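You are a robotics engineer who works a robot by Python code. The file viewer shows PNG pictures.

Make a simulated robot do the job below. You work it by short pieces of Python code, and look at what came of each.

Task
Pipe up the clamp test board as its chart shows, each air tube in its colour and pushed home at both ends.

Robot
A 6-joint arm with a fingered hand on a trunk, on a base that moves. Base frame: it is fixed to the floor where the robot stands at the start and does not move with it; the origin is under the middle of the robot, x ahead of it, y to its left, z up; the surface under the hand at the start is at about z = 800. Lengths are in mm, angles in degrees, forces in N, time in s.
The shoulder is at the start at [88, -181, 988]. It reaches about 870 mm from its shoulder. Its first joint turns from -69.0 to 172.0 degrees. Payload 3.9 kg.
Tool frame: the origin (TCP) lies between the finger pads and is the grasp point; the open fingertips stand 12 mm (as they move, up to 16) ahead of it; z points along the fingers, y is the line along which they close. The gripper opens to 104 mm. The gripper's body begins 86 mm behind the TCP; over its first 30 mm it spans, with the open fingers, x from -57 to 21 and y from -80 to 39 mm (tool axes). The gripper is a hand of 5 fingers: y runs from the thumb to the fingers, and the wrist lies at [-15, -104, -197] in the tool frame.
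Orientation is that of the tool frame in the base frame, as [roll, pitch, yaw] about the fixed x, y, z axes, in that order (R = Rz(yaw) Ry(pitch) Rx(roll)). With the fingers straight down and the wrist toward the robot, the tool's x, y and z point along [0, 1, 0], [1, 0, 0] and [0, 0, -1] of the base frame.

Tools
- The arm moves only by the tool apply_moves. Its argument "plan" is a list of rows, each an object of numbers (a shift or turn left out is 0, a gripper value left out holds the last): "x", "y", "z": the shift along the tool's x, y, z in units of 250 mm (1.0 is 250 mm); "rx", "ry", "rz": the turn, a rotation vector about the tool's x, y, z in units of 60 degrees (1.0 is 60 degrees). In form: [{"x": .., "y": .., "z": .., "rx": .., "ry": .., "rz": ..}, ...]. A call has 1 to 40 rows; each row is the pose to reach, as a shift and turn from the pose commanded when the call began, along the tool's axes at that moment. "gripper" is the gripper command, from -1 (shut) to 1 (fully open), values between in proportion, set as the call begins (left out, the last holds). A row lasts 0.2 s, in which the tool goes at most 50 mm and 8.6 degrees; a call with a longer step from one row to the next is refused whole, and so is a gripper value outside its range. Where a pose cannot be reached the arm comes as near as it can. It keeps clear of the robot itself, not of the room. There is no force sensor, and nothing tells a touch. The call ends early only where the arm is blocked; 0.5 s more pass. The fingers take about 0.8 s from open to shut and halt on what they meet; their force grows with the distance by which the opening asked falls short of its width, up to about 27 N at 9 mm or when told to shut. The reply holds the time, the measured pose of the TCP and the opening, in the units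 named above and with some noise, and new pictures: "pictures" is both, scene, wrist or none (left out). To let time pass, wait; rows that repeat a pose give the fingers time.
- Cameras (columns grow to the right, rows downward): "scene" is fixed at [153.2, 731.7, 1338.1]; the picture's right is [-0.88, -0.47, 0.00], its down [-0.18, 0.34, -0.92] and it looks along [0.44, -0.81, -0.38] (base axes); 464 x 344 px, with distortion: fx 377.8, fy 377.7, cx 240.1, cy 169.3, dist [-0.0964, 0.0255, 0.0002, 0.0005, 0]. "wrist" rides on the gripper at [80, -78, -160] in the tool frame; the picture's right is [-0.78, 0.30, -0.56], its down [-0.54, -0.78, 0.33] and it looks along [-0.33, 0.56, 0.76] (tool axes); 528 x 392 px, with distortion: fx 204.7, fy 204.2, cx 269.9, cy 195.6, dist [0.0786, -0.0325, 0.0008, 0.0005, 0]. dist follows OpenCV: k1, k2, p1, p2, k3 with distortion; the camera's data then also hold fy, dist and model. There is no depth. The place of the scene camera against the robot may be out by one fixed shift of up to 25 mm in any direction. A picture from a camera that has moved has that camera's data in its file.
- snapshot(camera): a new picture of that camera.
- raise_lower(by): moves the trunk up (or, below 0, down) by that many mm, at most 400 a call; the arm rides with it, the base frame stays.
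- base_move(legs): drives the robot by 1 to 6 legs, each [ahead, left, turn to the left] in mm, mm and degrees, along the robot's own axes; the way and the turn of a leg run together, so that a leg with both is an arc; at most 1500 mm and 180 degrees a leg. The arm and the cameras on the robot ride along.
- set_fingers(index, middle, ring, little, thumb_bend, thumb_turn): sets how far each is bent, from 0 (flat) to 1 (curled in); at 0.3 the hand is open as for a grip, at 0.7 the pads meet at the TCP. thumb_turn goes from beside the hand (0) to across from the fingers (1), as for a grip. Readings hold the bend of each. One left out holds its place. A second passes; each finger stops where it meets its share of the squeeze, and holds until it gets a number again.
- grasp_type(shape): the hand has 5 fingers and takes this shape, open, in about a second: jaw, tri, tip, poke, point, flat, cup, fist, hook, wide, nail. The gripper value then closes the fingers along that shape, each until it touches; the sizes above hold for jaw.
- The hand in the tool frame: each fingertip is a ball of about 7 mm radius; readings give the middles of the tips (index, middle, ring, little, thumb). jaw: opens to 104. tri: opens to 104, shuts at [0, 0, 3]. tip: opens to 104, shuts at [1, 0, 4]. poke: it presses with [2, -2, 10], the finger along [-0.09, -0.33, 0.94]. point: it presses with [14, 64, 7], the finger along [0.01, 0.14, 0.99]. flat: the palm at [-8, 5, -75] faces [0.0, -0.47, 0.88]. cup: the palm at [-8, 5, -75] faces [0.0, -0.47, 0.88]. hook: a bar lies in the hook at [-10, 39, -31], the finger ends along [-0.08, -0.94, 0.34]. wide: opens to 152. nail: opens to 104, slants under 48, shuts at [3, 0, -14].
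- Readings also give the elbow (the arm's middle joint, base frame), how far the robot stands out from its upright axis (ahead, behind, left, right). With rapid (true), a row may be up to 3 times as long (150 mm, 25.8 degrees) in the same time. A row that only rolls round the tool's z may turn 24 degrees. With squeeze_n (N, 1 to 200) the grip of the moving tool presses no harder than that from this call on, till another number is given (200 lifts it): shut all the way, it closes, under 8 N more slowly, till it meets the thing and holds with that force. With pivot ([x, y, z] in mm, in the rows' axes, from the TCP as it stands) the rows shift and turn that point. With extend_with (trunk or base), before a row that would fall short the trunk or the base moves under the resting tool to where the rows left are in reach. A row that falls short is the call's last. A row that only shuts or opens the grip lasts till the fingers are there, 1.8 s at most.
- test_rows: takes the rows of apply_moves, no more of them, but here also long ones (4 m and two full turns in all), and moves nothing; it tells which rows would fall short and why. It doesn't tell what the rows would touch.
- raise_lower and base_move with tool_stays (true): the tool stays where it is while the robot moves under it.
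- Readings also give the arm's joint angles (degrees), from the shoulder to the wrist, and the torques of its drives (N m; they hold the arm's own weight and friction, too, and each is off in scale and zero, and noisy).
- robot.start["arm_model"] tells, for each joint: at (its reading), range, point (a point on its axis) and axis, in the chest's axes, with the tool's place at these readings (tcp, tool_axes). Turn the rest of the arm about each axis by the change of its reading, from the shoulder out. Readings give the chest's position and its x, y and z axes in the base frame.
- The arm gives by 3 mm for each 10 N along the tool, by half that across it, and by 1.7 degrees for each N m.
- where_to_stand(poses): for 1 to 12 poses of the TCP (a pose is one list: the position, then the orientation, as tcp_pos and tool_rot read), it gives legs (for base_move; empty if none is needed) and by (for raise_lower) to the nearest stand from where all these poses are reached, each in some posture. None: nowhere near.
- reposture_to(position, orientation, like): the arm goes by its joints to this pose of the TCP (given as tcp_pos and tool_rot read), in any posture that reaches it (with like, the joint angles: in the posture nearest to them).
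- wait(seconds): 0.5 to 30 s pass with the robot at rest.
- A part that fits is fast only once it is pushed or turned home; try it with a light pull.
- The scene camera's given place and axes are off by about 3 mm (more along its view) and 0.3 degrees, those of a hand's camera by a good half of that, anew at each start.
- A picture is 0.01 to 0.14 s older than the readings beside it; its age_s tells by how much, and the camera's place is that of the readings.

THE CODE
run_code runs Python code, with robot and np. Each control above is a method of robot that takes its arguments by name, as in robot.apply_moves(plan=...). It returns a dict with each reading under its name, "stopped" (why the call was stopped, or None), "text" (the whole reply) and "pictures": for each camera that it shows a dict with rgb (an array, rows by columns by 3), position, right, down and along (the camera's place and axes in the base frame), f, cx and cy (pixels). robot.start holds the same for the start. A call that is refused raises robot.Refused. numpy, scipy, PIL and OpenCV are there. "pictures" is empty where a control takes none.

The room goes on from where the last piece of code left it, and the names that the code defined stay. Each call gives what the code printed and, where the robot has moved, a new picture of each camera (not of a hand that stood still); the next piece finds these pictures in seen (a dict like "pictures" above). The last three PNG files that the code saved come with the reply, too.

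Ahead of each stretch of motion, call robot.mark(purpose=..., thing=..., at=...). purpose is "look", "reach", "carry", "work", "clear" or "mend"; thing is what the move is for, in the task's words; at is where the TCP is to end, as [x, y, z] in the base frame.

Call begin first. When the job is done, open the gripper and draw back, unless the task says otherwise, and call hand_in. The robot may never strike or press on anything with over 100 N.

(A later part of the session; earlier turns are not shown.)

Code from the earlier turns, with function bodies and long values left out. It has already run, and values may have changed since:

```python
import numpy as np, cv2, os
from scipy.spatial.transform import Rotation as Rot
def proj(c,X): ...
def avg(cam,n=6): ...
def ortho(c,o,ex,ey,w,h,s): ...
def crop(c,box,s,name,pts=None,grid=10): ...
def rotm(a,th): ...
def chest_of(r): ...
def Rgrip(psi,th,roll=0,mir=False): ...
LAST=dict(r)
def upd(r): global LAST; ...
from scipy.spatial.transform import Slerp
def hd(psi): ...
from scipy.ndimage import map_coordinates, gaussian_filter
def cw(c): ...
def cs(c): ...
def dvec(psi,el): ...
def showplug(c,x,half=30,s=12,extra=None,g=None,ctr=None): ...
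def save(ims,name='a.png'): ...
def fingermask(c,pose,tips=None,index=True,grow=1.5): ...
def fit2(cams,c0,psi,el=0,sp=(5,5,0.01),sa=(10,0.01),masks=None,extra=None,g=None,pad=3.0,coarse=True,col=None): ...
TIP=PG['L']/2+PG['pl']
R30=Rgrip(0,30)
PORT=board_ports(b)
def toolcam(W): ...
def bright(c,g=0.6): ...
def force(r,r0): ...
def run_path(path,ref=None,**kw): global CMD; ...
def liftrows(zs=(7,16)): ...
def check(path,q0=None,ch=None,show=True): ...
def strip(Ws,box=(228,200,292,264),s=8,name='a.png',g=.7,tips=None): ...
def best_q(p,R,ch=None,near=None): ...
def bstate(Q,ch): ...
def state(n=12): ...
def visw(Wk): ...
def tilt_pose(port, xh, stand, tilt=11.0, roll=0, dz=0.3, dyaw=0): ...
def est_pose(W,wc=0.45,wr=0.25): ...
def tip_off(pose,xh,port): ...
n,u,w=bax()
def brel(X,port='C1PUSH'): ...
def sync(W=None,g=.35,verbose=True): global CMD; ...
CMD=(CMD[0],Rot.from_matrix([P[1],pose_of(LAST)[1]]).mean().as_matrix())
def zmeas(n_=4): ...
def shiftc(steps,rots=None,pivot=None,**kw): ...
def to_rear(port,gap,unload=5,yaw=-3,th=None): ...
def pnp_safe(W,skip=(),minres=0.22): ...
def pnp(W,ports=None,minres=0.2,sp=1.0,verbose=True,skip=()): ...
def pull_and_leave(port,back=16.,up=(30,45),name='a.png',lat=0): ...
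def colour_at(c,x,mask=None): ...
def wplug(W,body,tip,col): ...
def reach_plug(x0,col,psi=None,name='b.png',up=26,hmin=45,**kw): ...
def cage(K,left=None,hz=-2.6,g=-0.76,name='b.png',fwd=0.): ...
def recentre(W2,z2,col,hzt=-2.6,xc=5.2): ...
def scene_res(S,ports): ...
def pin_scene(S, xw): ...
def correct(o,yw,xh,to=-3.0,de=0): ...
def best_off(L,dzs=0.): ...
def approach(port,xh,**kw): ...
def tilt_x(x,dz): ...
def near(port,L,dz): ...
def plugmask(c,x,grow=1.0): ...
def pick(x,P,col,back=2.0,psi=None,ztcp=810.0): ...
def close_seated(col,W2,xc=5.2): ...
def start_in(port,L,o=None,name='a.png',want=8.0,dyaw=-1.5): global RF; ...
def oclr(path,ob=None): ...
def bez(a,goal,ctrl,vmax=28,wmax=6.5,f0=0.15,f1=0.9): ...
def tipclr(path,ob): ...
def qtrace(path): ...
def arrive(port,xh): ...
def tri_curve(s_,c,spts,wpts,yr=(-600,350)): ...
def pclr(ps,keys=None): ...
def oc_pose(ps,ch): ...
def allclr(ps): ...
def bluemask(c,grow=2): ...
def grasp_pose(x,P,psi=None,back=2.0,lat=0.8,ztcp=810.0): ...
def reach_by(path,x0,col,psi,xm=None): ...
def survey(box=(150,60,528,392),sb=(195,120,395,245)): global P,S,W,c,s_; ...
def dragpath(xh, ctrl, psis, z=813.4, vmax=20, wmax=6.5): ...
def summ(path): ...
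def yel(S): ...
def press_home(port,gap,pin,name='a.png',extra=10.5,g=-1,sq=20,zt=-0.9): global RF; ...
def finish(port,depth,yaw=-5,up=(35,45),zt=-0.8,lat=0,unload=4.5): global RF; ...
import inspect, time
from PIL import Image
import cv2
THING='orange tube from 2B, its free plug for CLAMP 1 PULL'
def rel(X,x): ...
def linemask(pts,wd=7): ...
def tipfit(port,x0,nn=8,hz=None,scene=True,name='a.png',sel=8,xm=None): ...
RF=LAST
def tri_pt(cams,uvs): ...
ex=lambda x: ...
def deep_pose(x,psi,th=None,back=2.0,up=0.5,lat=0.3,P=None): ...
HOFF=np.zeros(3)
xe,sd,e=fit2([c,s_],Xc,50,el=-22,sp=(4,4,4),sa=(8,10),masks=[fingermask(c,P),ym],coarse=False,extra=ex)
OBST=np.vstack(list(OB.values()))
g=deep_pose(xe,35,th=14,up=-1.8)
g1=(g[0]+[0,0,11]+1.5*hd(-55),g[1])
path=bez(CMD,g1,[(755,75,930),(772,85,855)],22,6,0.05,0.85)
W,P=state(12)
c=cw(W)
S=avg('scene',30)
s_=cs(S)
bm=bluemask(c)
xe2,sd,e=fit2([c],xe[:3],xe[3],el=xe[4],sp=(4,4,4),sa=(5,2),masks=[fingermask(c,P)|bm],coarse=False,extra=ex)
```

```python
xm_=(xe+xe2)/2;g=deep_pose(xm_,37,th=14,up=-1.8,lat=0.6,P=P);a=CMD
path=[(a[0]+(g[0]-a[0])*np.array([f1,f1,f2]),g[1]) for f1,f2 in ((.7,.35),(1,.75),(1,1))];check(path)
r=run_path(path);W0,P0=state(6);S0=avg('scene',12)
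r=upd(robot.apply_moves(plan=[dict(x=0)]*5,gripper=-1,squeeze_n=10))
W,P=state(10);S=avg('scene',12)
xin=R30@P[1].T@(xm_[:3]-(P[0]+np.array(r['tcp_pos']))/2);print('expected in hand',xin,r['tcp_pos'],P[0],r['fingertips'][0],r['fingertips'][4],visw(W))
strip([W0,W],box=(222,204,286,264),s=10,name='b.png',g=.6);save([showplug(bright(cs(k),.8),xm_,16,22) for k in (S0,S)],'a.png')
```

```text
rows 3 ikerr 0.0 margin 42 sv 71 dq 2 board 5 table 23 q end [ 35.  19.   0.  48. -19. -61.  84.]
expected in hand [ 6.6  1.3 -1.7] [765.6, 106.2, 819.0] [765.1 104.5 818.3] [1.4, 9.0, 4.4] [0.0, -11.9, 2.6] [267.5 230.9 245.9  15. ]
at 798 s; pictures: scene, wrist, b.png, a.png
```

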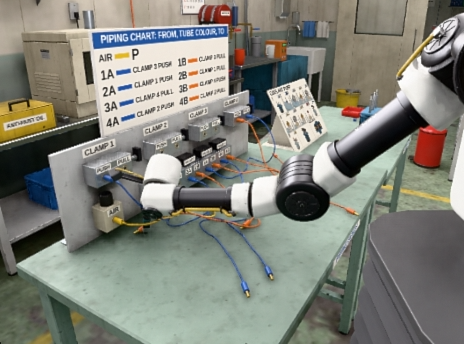

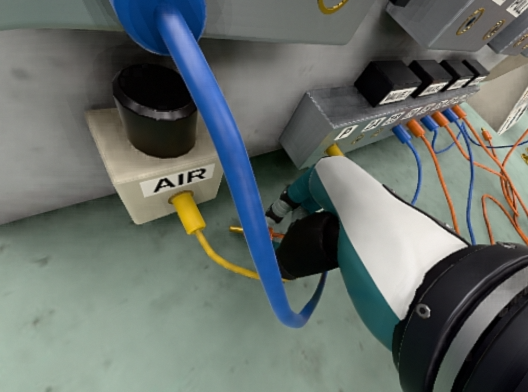

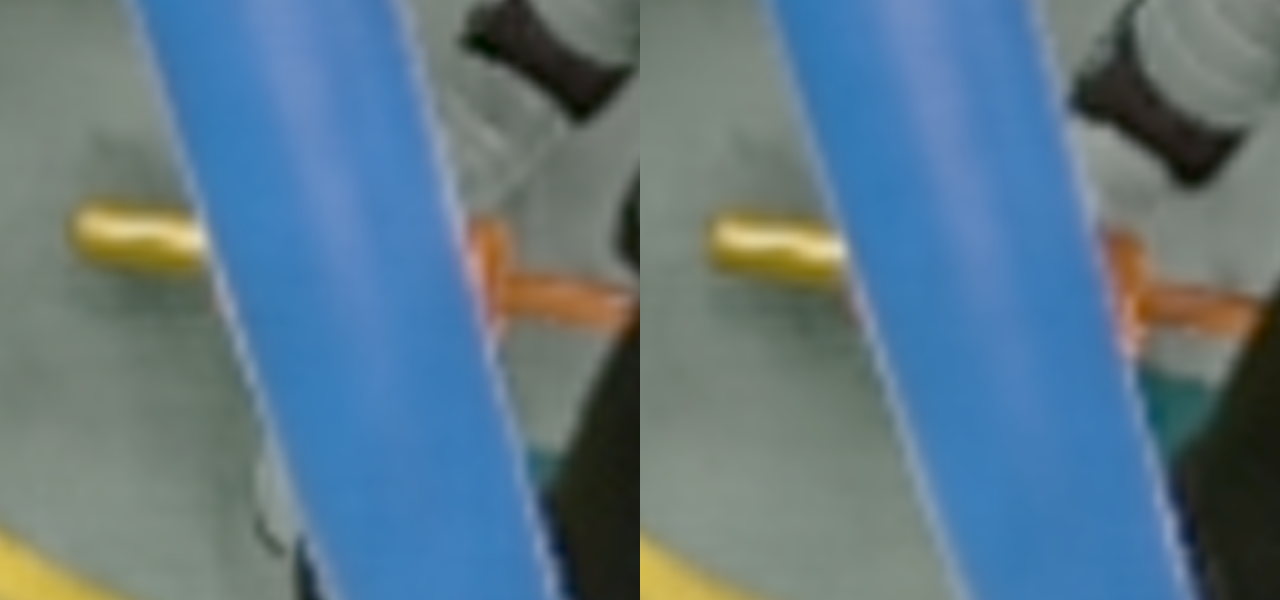

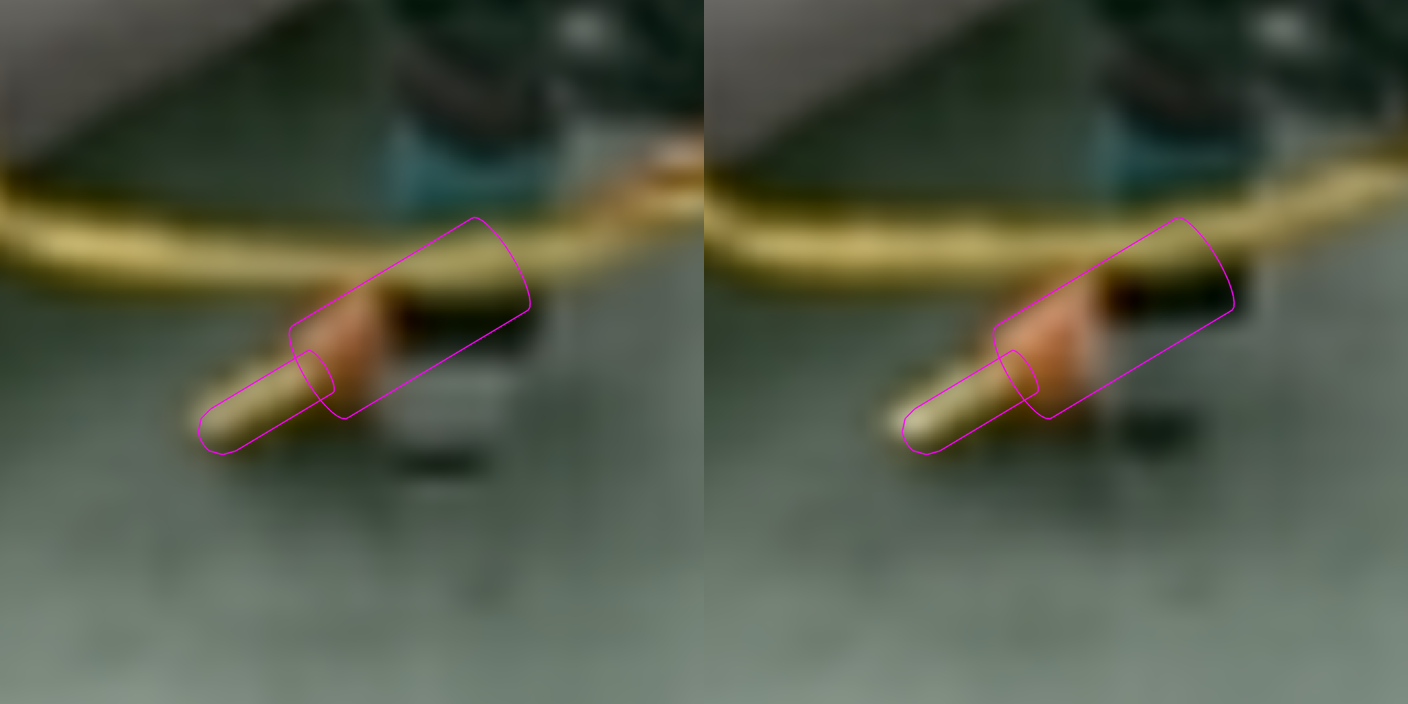

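```python
robot.mark(purpose='carry',thing=THING,at=(PORT['C1PULL']-50*n).round(0).tolist())
p0,R=CMD;Q=lambda a:rotm(w,np.radians(a))
path=[(p0+[0,0,4],R),(p0+[1,-3,11],Q(-1)@Rgrip(37,16)),(p0+[2,-9,20],Rgrip(33,20))];check(path);print(oclr(path).round(0))
r=run_path(path);W,P=state(6);ct=toolcam(W);m=fingermask(ct,(np.zeros(3),R30),None,grow=1.0)|bluemask(ct)
xh,sd,e=fit2([ct],[5.5,1.5,-3],3,-14,sp=(4,3,.1),sa=(8,6),masks=[m]);print(xh,e,r['fingertips'][0],r['fingertips'][4],visw(W))
save([showplug(bright(ct,.7),xh,34,12)],'a.png')
```

```text
rows 3 ikerr 0.0 margin 42 sv 73 dq 5 board 6 table 27 q end [ 31.  20.   0.  56. -17. -62.  90.]
[-0. -3.  0.]
[  6.3   1.6  -3.    6.8 -11. ] 8.218435020047457 [1.4, 9.0, 4.4] [0.0, -11.9, 2.6] [260.  225.6 236.5  10.9]
at 799 s; pictures: scene, wrist, a.png
```

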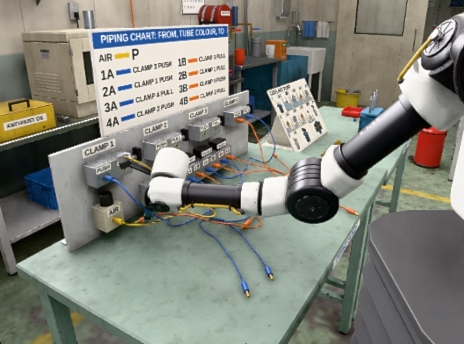

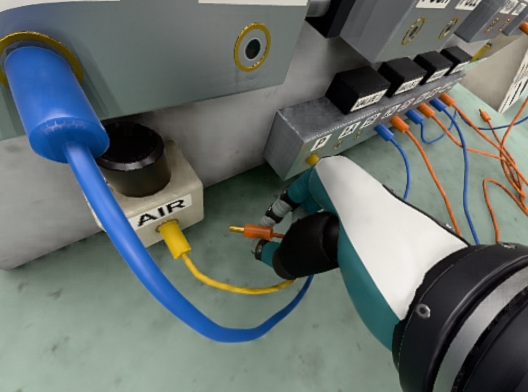

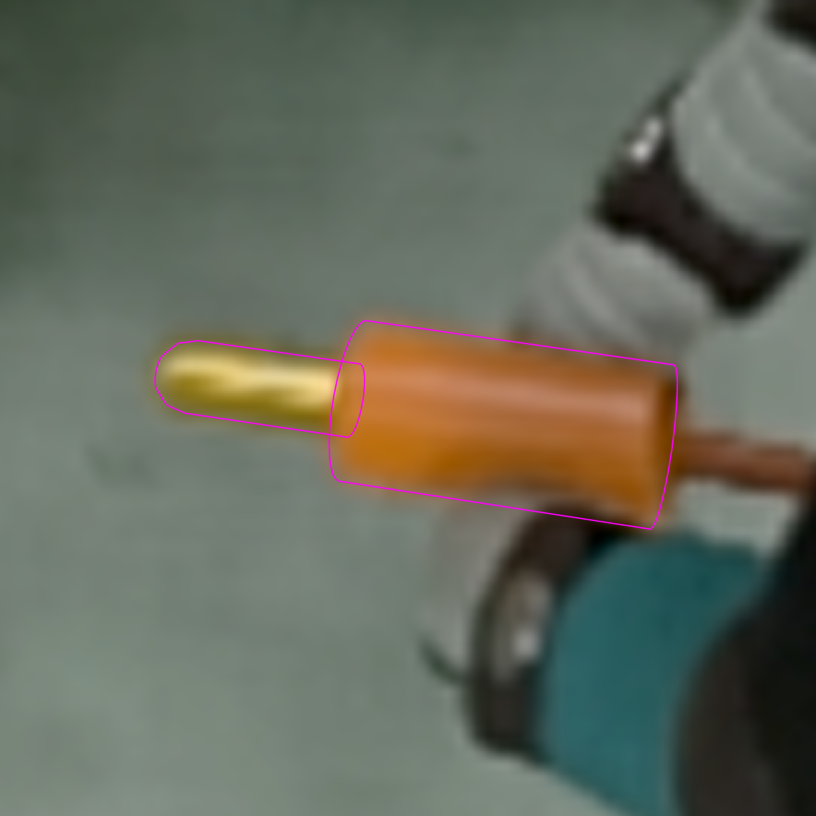

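```python
W1,P=state(8);print(visw(W1));S=avg('scene',20);s_=cs(S);c=cw(W1)
M=P[1]@R30.T;X0=P[0]+M@np.array([6.3,.3,0]);d=M@dvec(6,-12)
xw,sd,e=fit2([c,s_],X0,np.degrees(np.arctan2(d[1],d[0])),el=np.degrees(np.arcsin(d[2])),sp=(3,3,2),sa=(6,6),masks=[fingermask(c,P)|bluemask(c),None],coarse=False);print(xw,sd,e,'in hand',M.T@(xw[:3]-P[0]),'tip z',xw[2]+26*np.sin(np.radians(xw[4])))
save([showplug(bright(c,.8),xw,30,12),showplug(bright(s_,.8),xw,16,22)],'a.png');print(P[0],LAST['tcp_pos'],CMD[0])
```

```text
[260.  225.6 236.5  10.9]
[771.7 100.  834.6  39.  -20. ] [0.1 0.3 0.6 0.7 1.3] 12.56253454081622 in hand [ 6.5  0.9 -4.8] tip z 825.6704053956872
[767.4  96.  840.2] [766.8, 97.1, 838.8] [767.5  97.3 838.7]
at 799 s; pictures: a.png
```

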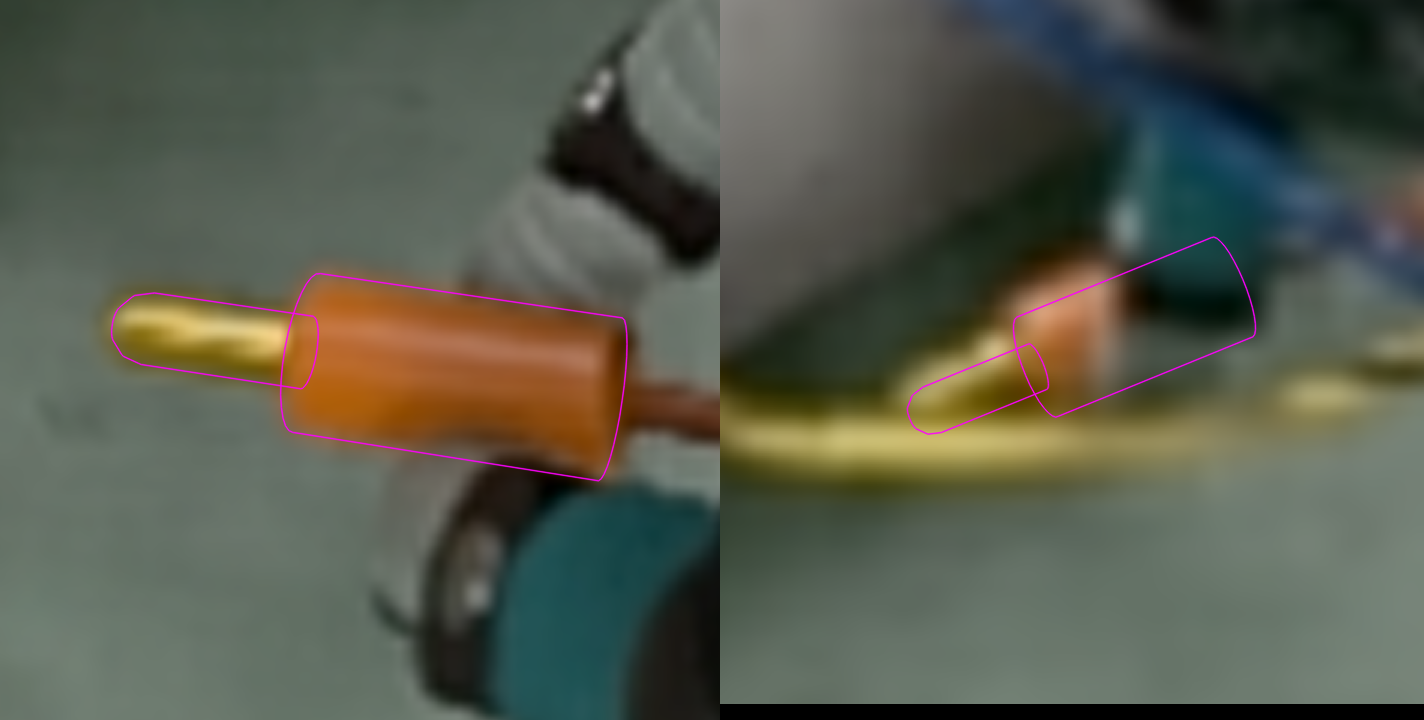

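```python
R=Rgrip(34,14);pz=np.array([767.5,96,819.0]);a=CMD;sl=Slerp([0,1],Rot.from_matrix([a[1],R]))
path=[(a[0]+(pz-a[0])*f,sl(min(1,f*1.3)).as_matrix()) for f in (.45,.8,1)];check(path);print(oclr(path).round(0))
robot.mark(purpose='work',thing='seat the plug better in the pinch',at=(pz+[0,0,1.2]).round(0).tolist())
r=run_path(path);Wa,Pa=state(6);Sa=avg('scene',12)
r=run_path([(pz,R),(pz,R),(pz+[0,0,1.2],R)],gripper=-0.7);W0,P0=state(8);S0=avg('scene',12)
print(Pa[0],P0[0],r['tcp_pos'],visw(Wa),visw(W0),r['fingertips'][0],r['fingertips'][4])
strip([Wa,W0],box=(222,204,286,264),s=10,name='b.png',g=.6);save([crop(bright(cs(k),.8),(130,208,164,238),22,None,None,0) for k in (Sa,S0)],'a.png')
```

```text
rows 3 ikerr 0.0 margin 42 sv 67 dq 7 board 5 table 23 q end [ 36.  19.   0.  45. -20. -61.  87.]
[1. 2. 3.]
[768.2  95.4 819.4] [767.8  94.9 820.1] [768.2, 95.6, 819.3] [261.5 225.8 236.4  10.6] [267.5 228.2 240.8  12.6] [2.1, 14.8, 3.9] [-0.2, -16.0, 3.4]
at 802 s; pictures: scene, wrist, b.png, a.png
```

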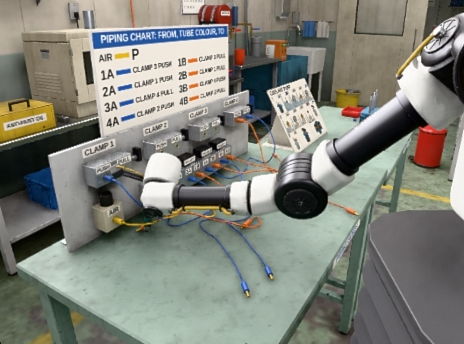

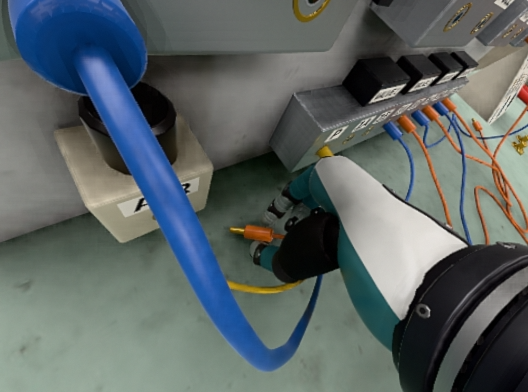

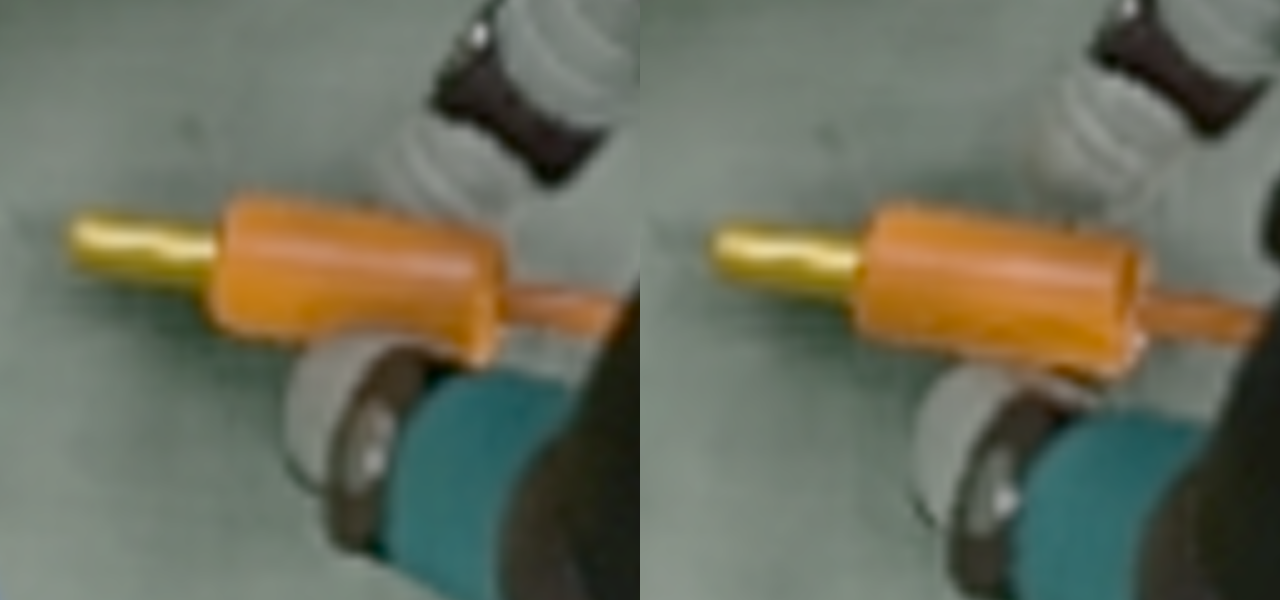

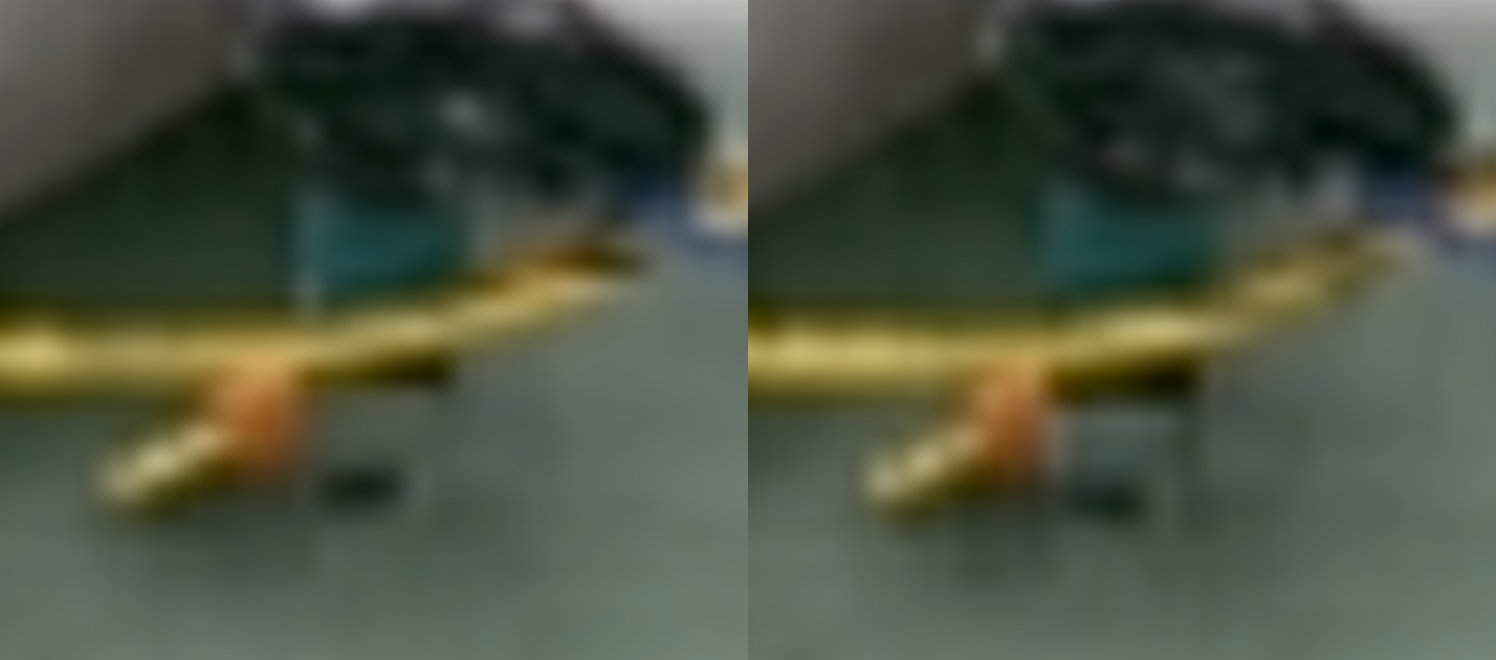

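```python
r=upd(robot.apply_moves(plan=[dict(x=0)]*4,gripper=-1,squeeze_n=9))
W,P=state(10);ct=toolcam(W);m=fingermask(ct,(np.zeros(3),R30),None,grow=1.0)|bluemask(ct)
xh,sd,e=fit2([ct],[5.5,1.5,-2.5],3,-14,sp=(4,3,.1),sa=(8,6),masks=[m]);print(xh,e,r['fingertips'][0],r['fingertips'][4],visw(W))
strip([Wa,W0,W],box=(222,204,286,264),s=10,name='b.png',g=.6)
```

```text
[  6.    2.5  -2.5   6.4 -13.2] 6.285631559852738 [1.4, 11.6, 4.8] [0.2, -13.2, 2.2] [258.5 226.  236.5  10.5]
at 804 s; pictures: scene, wrist, b.png
```

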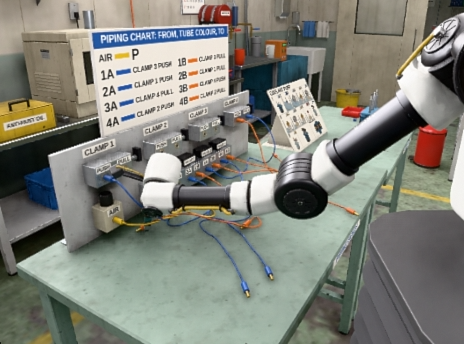

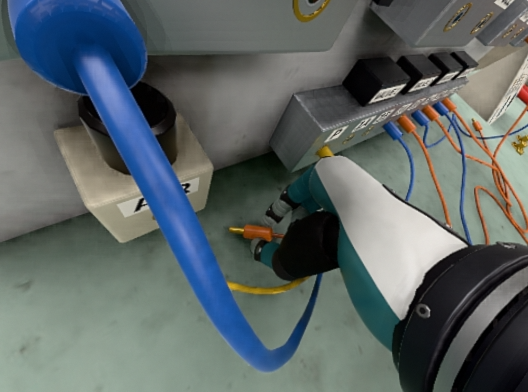

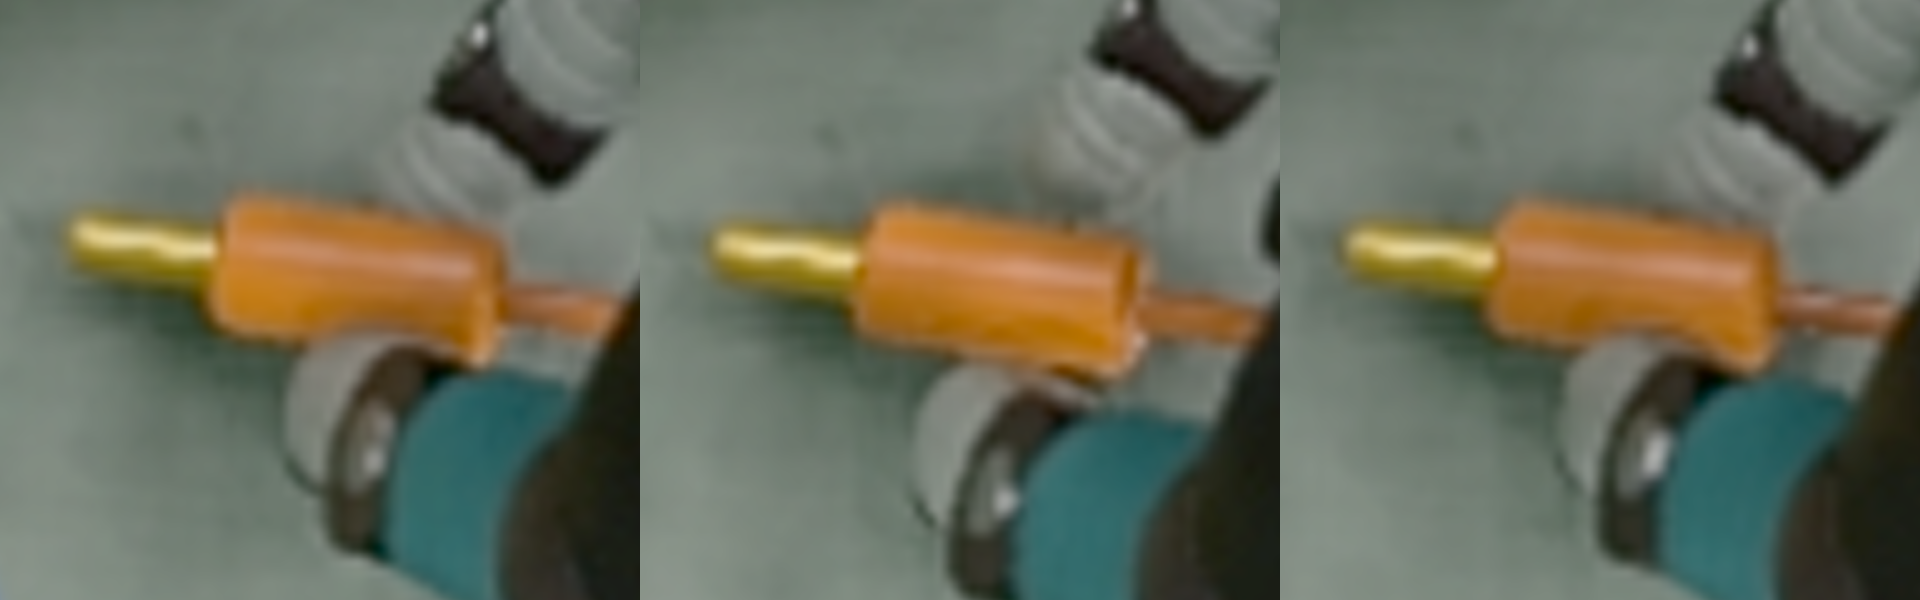

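```python
xh=np.array([6.0,1.5,-0.8,4.,-13.])
def port_pose(port,xh,stand,roll=0,tilt=0,dz=0,dyaw=0): return tilt_pose(port,xh,stand,tilt=tilt,roll=roll,dz=dz,dyaw=dyaw)
SC=np.array(S['position'])
def sight(ps,q,X):
    P_,R_,b_,h_,sv_,C_,rad_=bstate(q[None],chest_of(LAST));d=SC-X;d/=np.linalg.norm(d);v=C_[0]-X;t=np.maximum(v@d,0);dist=np.linalg.norm(v-np.outer(t,d),axis=1)-rad_;return int(dist.argmin()),round(dist.min())
for roll in (0,20,30,40,50):
    for s in (20,-9):
        ps=port_pose('C1PULL',xh,s,roll);q=best_q(*ps,near=LAST['joint angles'])
        print(roll,s,allclr(ps),None if q is None else sight(ps,q,PORT['C1PULL']-(s+4)*n))
```

```text
0 20 ([36.0, 13.0, 0.0, 67.0, -40.0, -88.0, 129.0], 'mg 27 sv 93 board 43 table 163', {}) (19, -59)
0 -9 ([41.0, 14.0, 0.0, 57.0, -40.0, -84.0, 131.0], 'mg 31 sv 82 board 14 table 163', {}) (19, -56)
20 20 ([33.0, 20.0, 0.0, 78.0, -16.0, -92.0, 134.0], 'mg 23 sv 98 board 43 table 156', {}) (9, 1)
20 -9 ([38.0, 20.0, 0.0, 68.0, -17.0, -87.0, 133.0], 'mg 28 sv 93 board 14 table 156', {}) (9, 1)
30 20 ([31.0, 24.0, 0.0, 82.0, -3.0, -92.0, 138.0], 'mg 23 sv 94 board 43 table 153', {}) (1, 0)
30 -9 ([36.0, 24.0, 0.0, 73.0, -4.0, -88.0, 137.0], 'mg 27 sv 93 board 14 table 153', {}) (1, -1)
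40 20 ([28.0, 29.0, 0.0, 86.0, 11.0, -90.0, 144.0], 'mg 25 sv 89 board 43 table 150', {}) (1, -1)
40 -9 ([34.0, 28.0, 0.0, 77.0, 9.0, -86.0, 141.0], 'mg 29 sv 91 board 14 table 150', {}) (1, -2)
50 20 ([25.0, 35.0, 0.0, 89.0, 24.0, -85.0, 150.0], 'mg 22 sv 85 board 43 table 147', {}) (1, 0)
50 -9 ([31.0, 33.0, 0.0, 79.0, 22.0, -83.0, 145.0], 'mg 27 sv 88 board 14 table 147', {}) (1, -1)
at 804 s; pictures: none, as the robot has not moved
```

```python
pz,R=CMD;up_=np.cross(dvec(38,-27),hd(128))
r=run_path([(pz,R),(pz+1.4*up_,R)],gripper=-0.7);W0,P0=state(6)
r=upd(robot.apply_moves(plan=[dict(x=0)]*4,gripper=-1,squeeze_n=9))
Wb=W;W,P=state(10);ct=toolcam(W);m=fingermask(ct,(np.zeros(3),R30),None,grow=1.0)|bluemask(ct)
xh,sd,e=fit2([ct],[5.5,1.5,-2.5],3,-14,sp=(4,3,.1),sa=(8,6),masks=[m]);print(xh,e,r['fingertips'][0],r['fingertips'][4],visw(W),P[0],r['tcp_pos'])
strip([Wb,W0,W],box=(222,204,286,264),s=10,name='b.png',g=.6)
```

```text
[  6.1   2.8  -2.5   5.2 -11.8] 5.788530550232312 [1.3, 10.7, 4.0] [0.1, -11.1, 3.0] [261.5 227.  235.4   8.4] [766.8  95.4 822.2] [768.7, 96.2, 823.5]
at 807 s; pictures: scene, wrist, b.png
```

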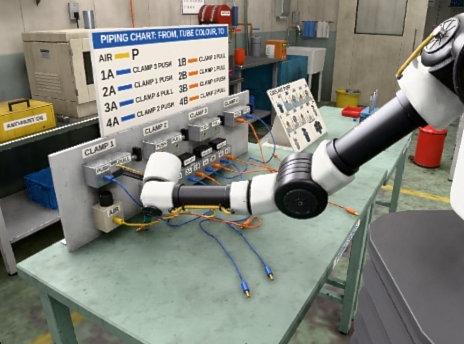

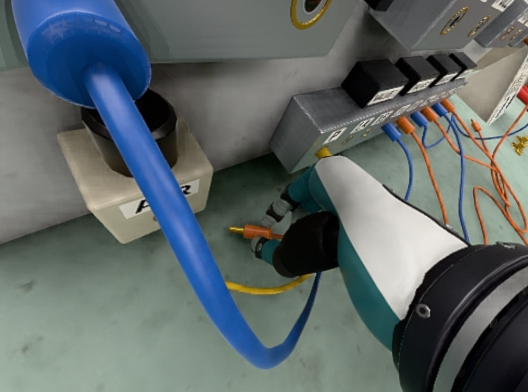

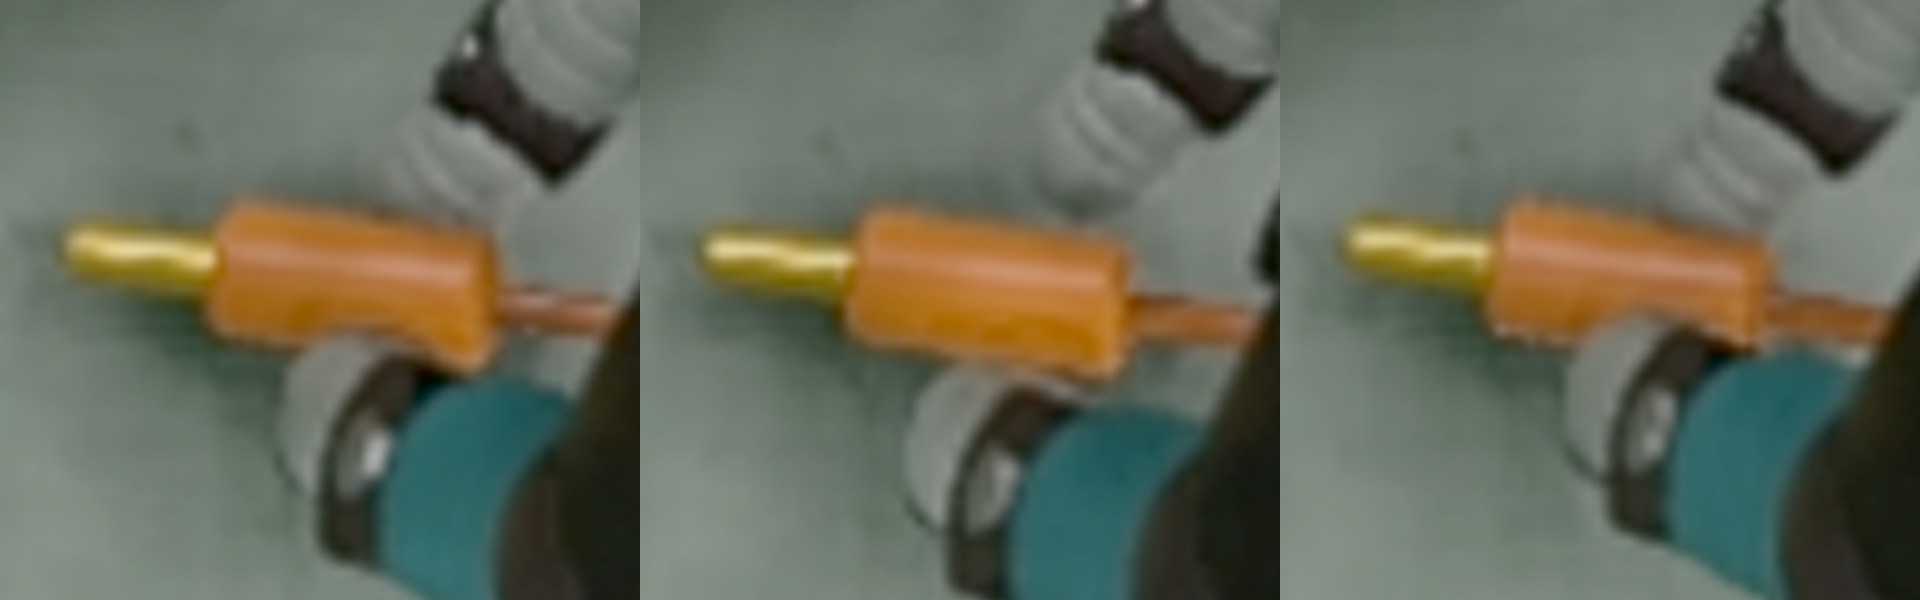

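```python
pz,R=CMD
r=run_path([(pz,R),(pz-1.1*up_,R)],gripper=-0.7);W0,P0=state(6);print(P0[0],r['tcp_pos'],CMD[0])
r=upd(robot.apply_moves(plan=[dict(x=0)]*4,gripper=-1,squeeze_n=9))
Wb=W;W,P=state(10);ct=toolcam(W);m=fingermask(ct,(np.zeros(3),R30),None,grow=1.0)|bluemask(ct)
xh,sd,e=fit2([ct],[5.5,1.5,-2.5],3,-14,sp=(4,3,.1),sa=(8,6),masks=[m]);print(xh,e,r['fingertips'][0],r['fingertips'][4],visw(W),P[0],r['tcp_pos'])
strip([Wb,W0,W],box=(222,204,286,264),s=10,name='b.png',g=.6)
```

```text
[768.   96.4 821.1] [767.9, 97.1, 821.1] [767.6  96.1 820.5]
[  5.7   2.7  -2.5   6.3 -12.6] 6.916885644989165 [1.4, 9.4, 3.7] [-0.1, -11.8, 2.3] [260.  226.5 235.5   9. ] [768.   96.5 821.1] [767.9, 97.1, 821.1]
at 811 s; pictures: scene, wrist, b.png
```

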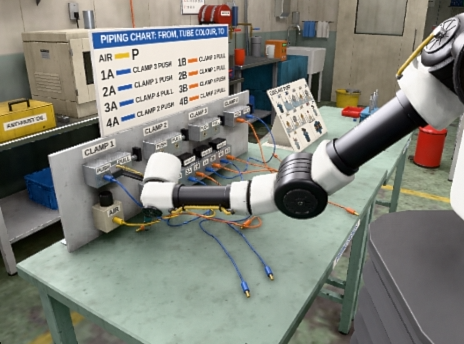

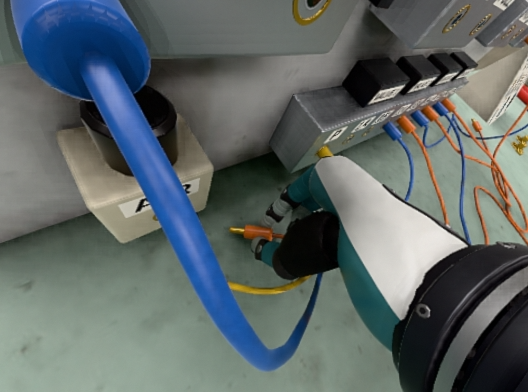

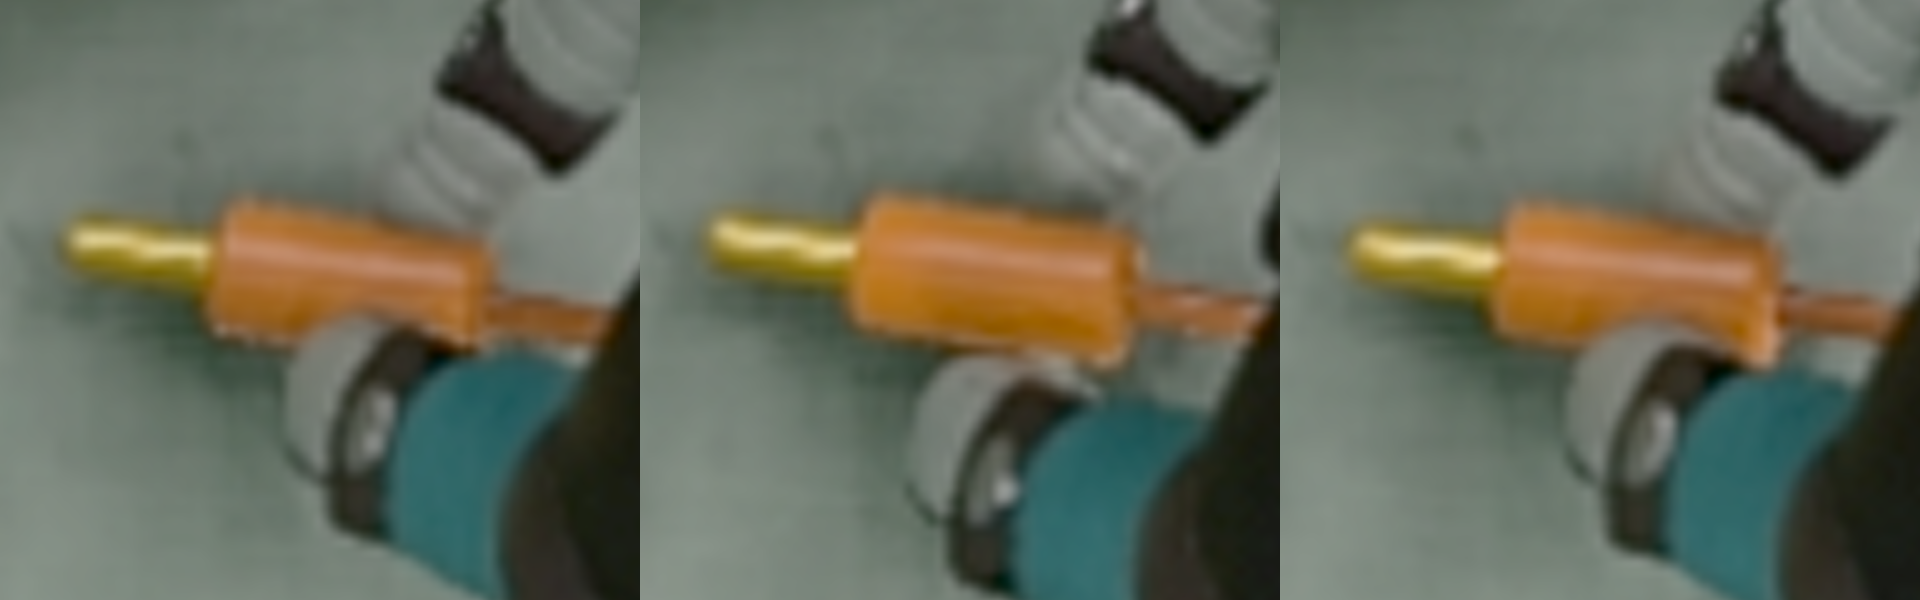

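```python
def camat(W,ps):
    ct=toolcam(W);M=ps[1]@R30.T;ce=dict(ct);ce['position']=ps[0]+M@ct['position']
    for k in ('right','down','along'):ce[k]=M@ct[k]
    return ce
def ringfind(ce,port,rng=6,s=3):
    # where the port's brass ring is seen, as an offset in the face plane
    H=10+rng;im=ortho(ce,PORT[port]+H*u+H*w,-u,-w,2*H,2*H,s).astype(np.float32);Y=(im[...,0]+im[...,1]-2*im[...,2])/2;L=im.mean(2)
    yy,xx=np.mgrid[:20*s+1,:20*s+1];rr=np.hypot(xx-10*s,yy-10*s)/s
    ty=gaussian_filter(((rr>5.3)&(rr<8)).astype(np.float32),s*.8);tl=-gaussian_filter((rr<2.8).astype(np.float32),s*.8)[4*s:-4*s,4*s:-4*s]
    A=cv2.matchTemplate(Y,ty,cv2.TM_CCOEFF_NORMED);B=cv2.matchTemplate(L,np.ascontiguousarray(tl),cv2.TM_CCOEFF_NORMED)[4*s:-4*s,4*s:-4*s];Z=A+.6*B
    i,j=np.unravel_index(Z.argmax(),Z.shape);i=int(np.clip(i,1,Z.shape[0]-2));j=int(np.clip(j,1,Z.shape[1]-2));f=lambda a,b,c_:.5*(a-c_)/(a-2*b+c_)
    du=rng-(j+f(*Z[i,j-1:j+2]))/s;dw=rng-(i+f(*Z[i-1:i+2,j]))/s;d=du*u+dw*w;v=PORT[port]-ce['position'];v/=np.linalg.norm(v)
    return -(d-v*(d@v)),A[i,j],B[i,j],(du,dw)
def aim(port,x0,ring=False,nn=6,sel=5,scene=True,name=None,smax=3.5):
    global HOFF
    W,P=state(nn);ct=toolcam(W);ps=est_pose(W);s_=cs(avg('scene',12)) if scene else None
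    if ring:
        h,a,b,d=ringfind(camat(W,ps),port);print('ring',np.round(d,1),'%.2f %.2f'%(a,b),'hand off',h.round(1));HOFF=h if a+b>.9 and np.linalg.norm(h)<3.5 else np.zeros(3)
    ps=(ps[0]+HOFF,ps[1]);M=ps[1]@R30.T;a,b_=proj(ct,[M.T@(PORT[port]-ps[0]),M.T@(PORT[port]-10*n-ps[0])]);e_=(b_-a)/np.linalg.norm(b_-a)
    m=fingermask(ct,(np.zeros(3),R30),None,grow=1.0)|(((XX-a[0])*e_[0]+(YY-a[1])*e_[1])<2.0)
    x,sd,e=fit2([ct],x0[:3],x0[3],x0[4],sp=(6,3,.1),sa=(8,sel),masks=[m],coarse=False);o,yw,el=tip_off(ps,x,port)
    X=ps[0]+M@x[:3];d=M@dvec(x[3],x[4]);xw=np.r_[X,np.degrees(np.arctan2(d[1],d[0])),np.degrees(np.arcsin(d[2]))];vw=visw(W)[3]
    print('in hand',x,'e %.1f'%e,'tip',o,'yaw %.1f el %.1f'%(yw,el),'visw %.1f'%vw,'centre',brel(X,port)[1:]);o0=o.copy()
    if scene:
        dz=float(np.clip(pin_scene(s_,xw),-smax,smax));v=ps[0]+M@ct['position']-X;v=np.array([0,v@u,v@w]);q=proj(s_,[X+22*d,X+23*d,X+22*d+u,X+22*d+w]);t=q[1]-q[0];t=np.array([-t[1],t[0]]);k=((q[2]-q[0])@t)/((q[3]-q[0])@t)
        v=v/(v[2]+k*v[1]);o=o+.8*dz*v;yw+=np.degrees(.5*dz*v[1]/TIP);el+=np.degrees(.5*dz*v[2]/TIP);print('   with scene: tip',o,'yaw %.1f el %.1f'%(yw,el))
    return dict(x=x,o=o,o0=o0,yaw=yw,el=el,W=W,xw=xw,S=s_,vw=vw,e=e,ce=camat(W,ps),port=port,cen=brel(X,port))
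YY,XX=np.mgrid[:392,:528]
def showaim(As,name='a.png'):
    rows=[]
    for A in As:
        port=A['port'];ims=[showplug(bright(A['ce'],.8),A['xw'],36,7,ctr=(244,229),extra=proj(A['ce'],[PORT[port]]))]
        if A['S'] is not None:
            s_=A['S'];ctr=proj(s_,[PORT[port]-15*n])[0];ims+=[showplug(bright(s_,.8),A['xw'],14,18,ctr=ctr,extra=proj(s_,[PORT[port]])),crop(bright(s_,.8),(ctr[0]-14,ctr[1]-14,ctr[0]+14,ctr[1]+14),18,None,None,0)]
        im=np.hstack([k[:503] for k in ims]);rows.append(np.pad(im,((0,0),(0,1512-im.shape[1]),(0,0))))
    Image.fromarray(np.vstack(rows[-3:])).save(name)
def steer(A,to,gr=.7,lim=5):
    # move the tip to 'to' mm before (or in) the face, on the bore's axis, and turn the plug toward that axis
    x=A['x'];pv=R30.T@(x[:3]+(TIP-2.9)*dvec(x[3],x[4]));o=A['o'];D=np.array([to-o[0],-o[1],-o[2]]);m=max(2,int(np.ceil(abs(D[0])/8)));fs=np.linspace(0,1,m+1)[1:];fs=1-(1-fs)**1.4
    yw=np.clip(A['yaw'],-lim,lim)*gr;el=np.clip(A['el'],-lim,lim)*gr
    return shiftc([D*[f,min(1,1.25*f),min(1,1.25*f)] for f in fs],[(-yw*min(1,1.25*f),-el*min(1,1.25*f)) for f in fs],pv)
t0=time.time();ce=camat(W1,est_pose(W1,1,0));print(ringfind(cw(W1),'C1PULL'),time.time()-t0)
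xh=np.array([5.7,2.3,-2.6,5.,-12.6]);xg=xh.copy();xg[4]=-10;xg[3]=6;sync(W)
goal=tilt_pose('C1PULL',xg,20,tilt=0,roll=35,dz=0)
pre=liftrows((3,));path=pre+bez(pre[-1],(goal[0]-3*n,goal[1]),[(768,85,850),(750,70,900),(728,100,972)],22,7,0.08,0.85)+[goal]
qtrace(path);print(oclr(path).round(0),tipclr(path,OBST));check(path)
print([brel(p+R@R30.T@(xh[:3]+29*dvec(5,-12)),'C1PULL').round(0).tolist() for p,R in path])
```

```text
(array([-0.3,  0.3, -0.8]), np.float32(0.6420822), np.float32(0.85515463), (np.float32(-0.025727749), np.float32(0.93519545))) 0.20711755752563477
measured - commanded [0.3 0.7 0.6]
[768.  96. 824.] [34. 14.  0.] [ 36.  19.   0.  46. -19. -62.  87.] [ 0. 42. 69.  2.]
[767.  92. 834.] [34. 14.  0.] [ 35.  20.   0.  49. -18. -64.  86.] [ 0. 43. 73.  3.]
[764.  87. 852.] [30. 17.  2.] [ 33.  21.   0.  55. -14. -69.  89.] [ 0. 44. 81.  6.]
[761.  85. 865.] [25. 20.  6.] [ 32.  23.   0.  60. -11. -73.  93.] [ 0. 42. 85.  5.]
[758.  84. 876.] [20. 22.  9.] [ 31.  24.   0.  64.  -8. -76.  99.] [ 0. 39. 89.  5.]
[755.  84. 887.] [16. 25. 12.] [ 30.  25.   0.  67.  -6. -79. 104.] [ 0. 36. 91.  6.]
[752.  85. 897.] [12. 27. 16.] [ 30.  26.   0.  70.  -3. -82. 110.] [ 0. 33. 92.  6.]
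[750.  86. 907.] [ 7. 29. 20.] [ 29.  26.   0.  73.  -0. -84. 116.] [ 0. 31. 92.  6.]
[747.  87. 917.] [ 3. 31. 24.] [ 28.  27.   0.  76.   2. -86. 122.] [ 0. 29. 92.  6.]
[745.  90. 929.] [-1. 32. 28.] [ 27.  28.   0.  79.   4. -88. 129.] [ 0. 27. 91.  6.]
[743.  93. 942.] [-6. 33. 32.] [ 27.  29.   0.  82.   7. -91. 135.] [ 0. 24. 90.  7.]
[742. 100. 959.] [-10.  34.  36.] [ 28.  29.   0.  85.   8. -93. 141.] [ 0. 22. 88.  6.]
[745. 107. 972.] [-10.  34.  36.] [ 30.  28.   0.  85.   7. -95. 141.] [ 0. 20. 88.  2.]
[751. 112. 975.] [-10.  34.  36.] [ 31.  27.   0.  83.   6. -95. 140.] [ 0. 20. 89.  2.]
[754. 111. 975.] [-10.  34.  36.] [ 32.  27.   0.  82.   6. -95. 140.] [ 0. 20. 89.  1.]
[ 2.  4. 15. 24. 28. 33. 39. 43. 47. 50. 53. 53. 48. 44. 44.] [36, 37, 42, 47, 50, 52, 55, 59, 64, 71, 80, 84, 76, 71, 71]
rows 15 ikerr 0.0 margin 20 sv 69 dq 7 board 5 table 28 q end [ 32.  27.   0.  82.   6. -95. 140.]
[[-19.0, 6.0, -168.0], [-19.0, 1.0, -157.0], [-20.0, -4.0, -138.0], [-22.0, -8.0, -123.0], [-22.0, -10.0, -110.0], [-23.0, -12.0, -97.0], [-25.0, -14.0, -85.0], [-26.0, -15.0, -74.0], [-27.0, -16.0, -62.0], [-29.0, -17.0, -49.0], [-30.0, -16.0, -35.0], [-31.0, -12.0, -17.0], [-28.0, -4.0, -5.0], [-23.0, 0.0, -1.0], [-20.0, 0.0, -1.0]]
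at 811 s; pictures: none, as the robot has not moved
```

```python
def insert(port,x0,want=8.0,name='a.png',first=None):
    global RF,AS
    AS=[]
    try:
        A=first or aim(port,x0,ring=True,sel=8);AS.append(A);assert 6.8<A['vw']<11.3 and A['e']<15 and np.abs(A['o'][1:]).max()<9,'look at the plug'
        r=steer(A,-3.2);A=aim(port,A['x']);AS.append(A);assert 6.8<A['vw']<11.3 and np.abs(A['o'][1:]).max()<2.6,'aim again'
        RF=LAST;o=A['o'];x=A['x'];robot.mark(purpose='work',thing='push the plug into port '+port,at=(CMD[0]+13*n).round(0).tolist())
        T=3.0-o[0];r=shiftc([(min(1.,T*.2),-o[1],-o[2]),(T*.6,-o[1]*1.1,-o[2]*1.1),(T,-o[1]*1.1,-o[2]*1.1)]);bias=A['o']-A['o0']
        A=aim(port,x,scene=False);AS.append(A);F=force(r,RF);print('F',F);assert A['o'][0]>1.5 and abs(A['x'][0]-x[0])<1.5 and F[0]<4,'not in the mouth'
        for T in (5.0,4.5,3.5):
            c_=-np.clip(A['cen'][1:]-A['o'][1:],-2,2)*.4
            r=shiftc([(T*f,c_[0]*f,c_[1]*f) for f in (.5,1)]);A=aim(port,A['x'],scene=False,sel=3);AS.append(A);print('F',force(r,RF),r['fingertips'][0],r['fingertips'][4])
            if A['o'][0]>want or not 6.6<A['vw']<11.5 or A['x'][0]<x[0]-6:break
    finally:
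        if AS:showaim([AS[0]]+AS[1:2]+AS[2:][-1:],name)
    return A
robot.mark(purpose='carry',thing=THING,at=goal[0].round(0).tolist())
r=run_path(path)
A=insert('C1PULL',xg)
```

```text
ring [1.9 0.4] 0.71 0.89 hand off [-0.1 -1.9 -0.4]
in hand [  5.8   2.7  -2.6   8.2 -11.4] e 8.9 tip [-20.7  -0.7  -0.2] yaw 2.4 el 0.1 visw 8.5 centre [-1.8 -0.3]
pin above fit -1.7 mm (contrast 45)
   with scene: tip [-20.7  -0.4  -1.5] yaw 2.7 el -1.4
in hand [  5.8   2.8  -2.6   7.7 -13.6] e 8.3 tip [-2.3 -0.3  0.7] yaw 1.1 el -0.9 visw 8.4 centre [-0.8  1.1]
pin above fit -1.2 mm (contrast 29)
   with scene: tip [-2.3 -0.1 -0.2] yaw 1.3 el -2.0
in hand [  5.8   2.5  -2.7   8.7 -10.1] e 9.1 tip [ 2.2 -0.4  2.6] yaw -0.1 el 2.5 visw 8.7 centre [-0.4  1.5]
F [0.7 0.5 0.9]
in hand [ 5.2  2.9 -2.7  5.8 -8.2] e 8.0 tip [ 5.9 -2.3  2.9] yaw -3.4 el 2.3 visw 8.6 centre [-0.7  1.8]
F [2.5 1.2 1.3] [1.4, 9.4, 3.7] [0.2, -11.7, 2.4]
in hand [ 5.   3.1 -2.7  7.7 -8.5] e 7.8 tip [ 9.9 -1.3  3.8] yaw -1.8 el 3.2 visw 8.7 centre [-0.5  2.4]
F [2.8 0.7 1.6] [1.4, 9.4, 3.7] [0.5, -12.7, 3.3]
at 818 s; pictures: scene, wrist, a.png
```

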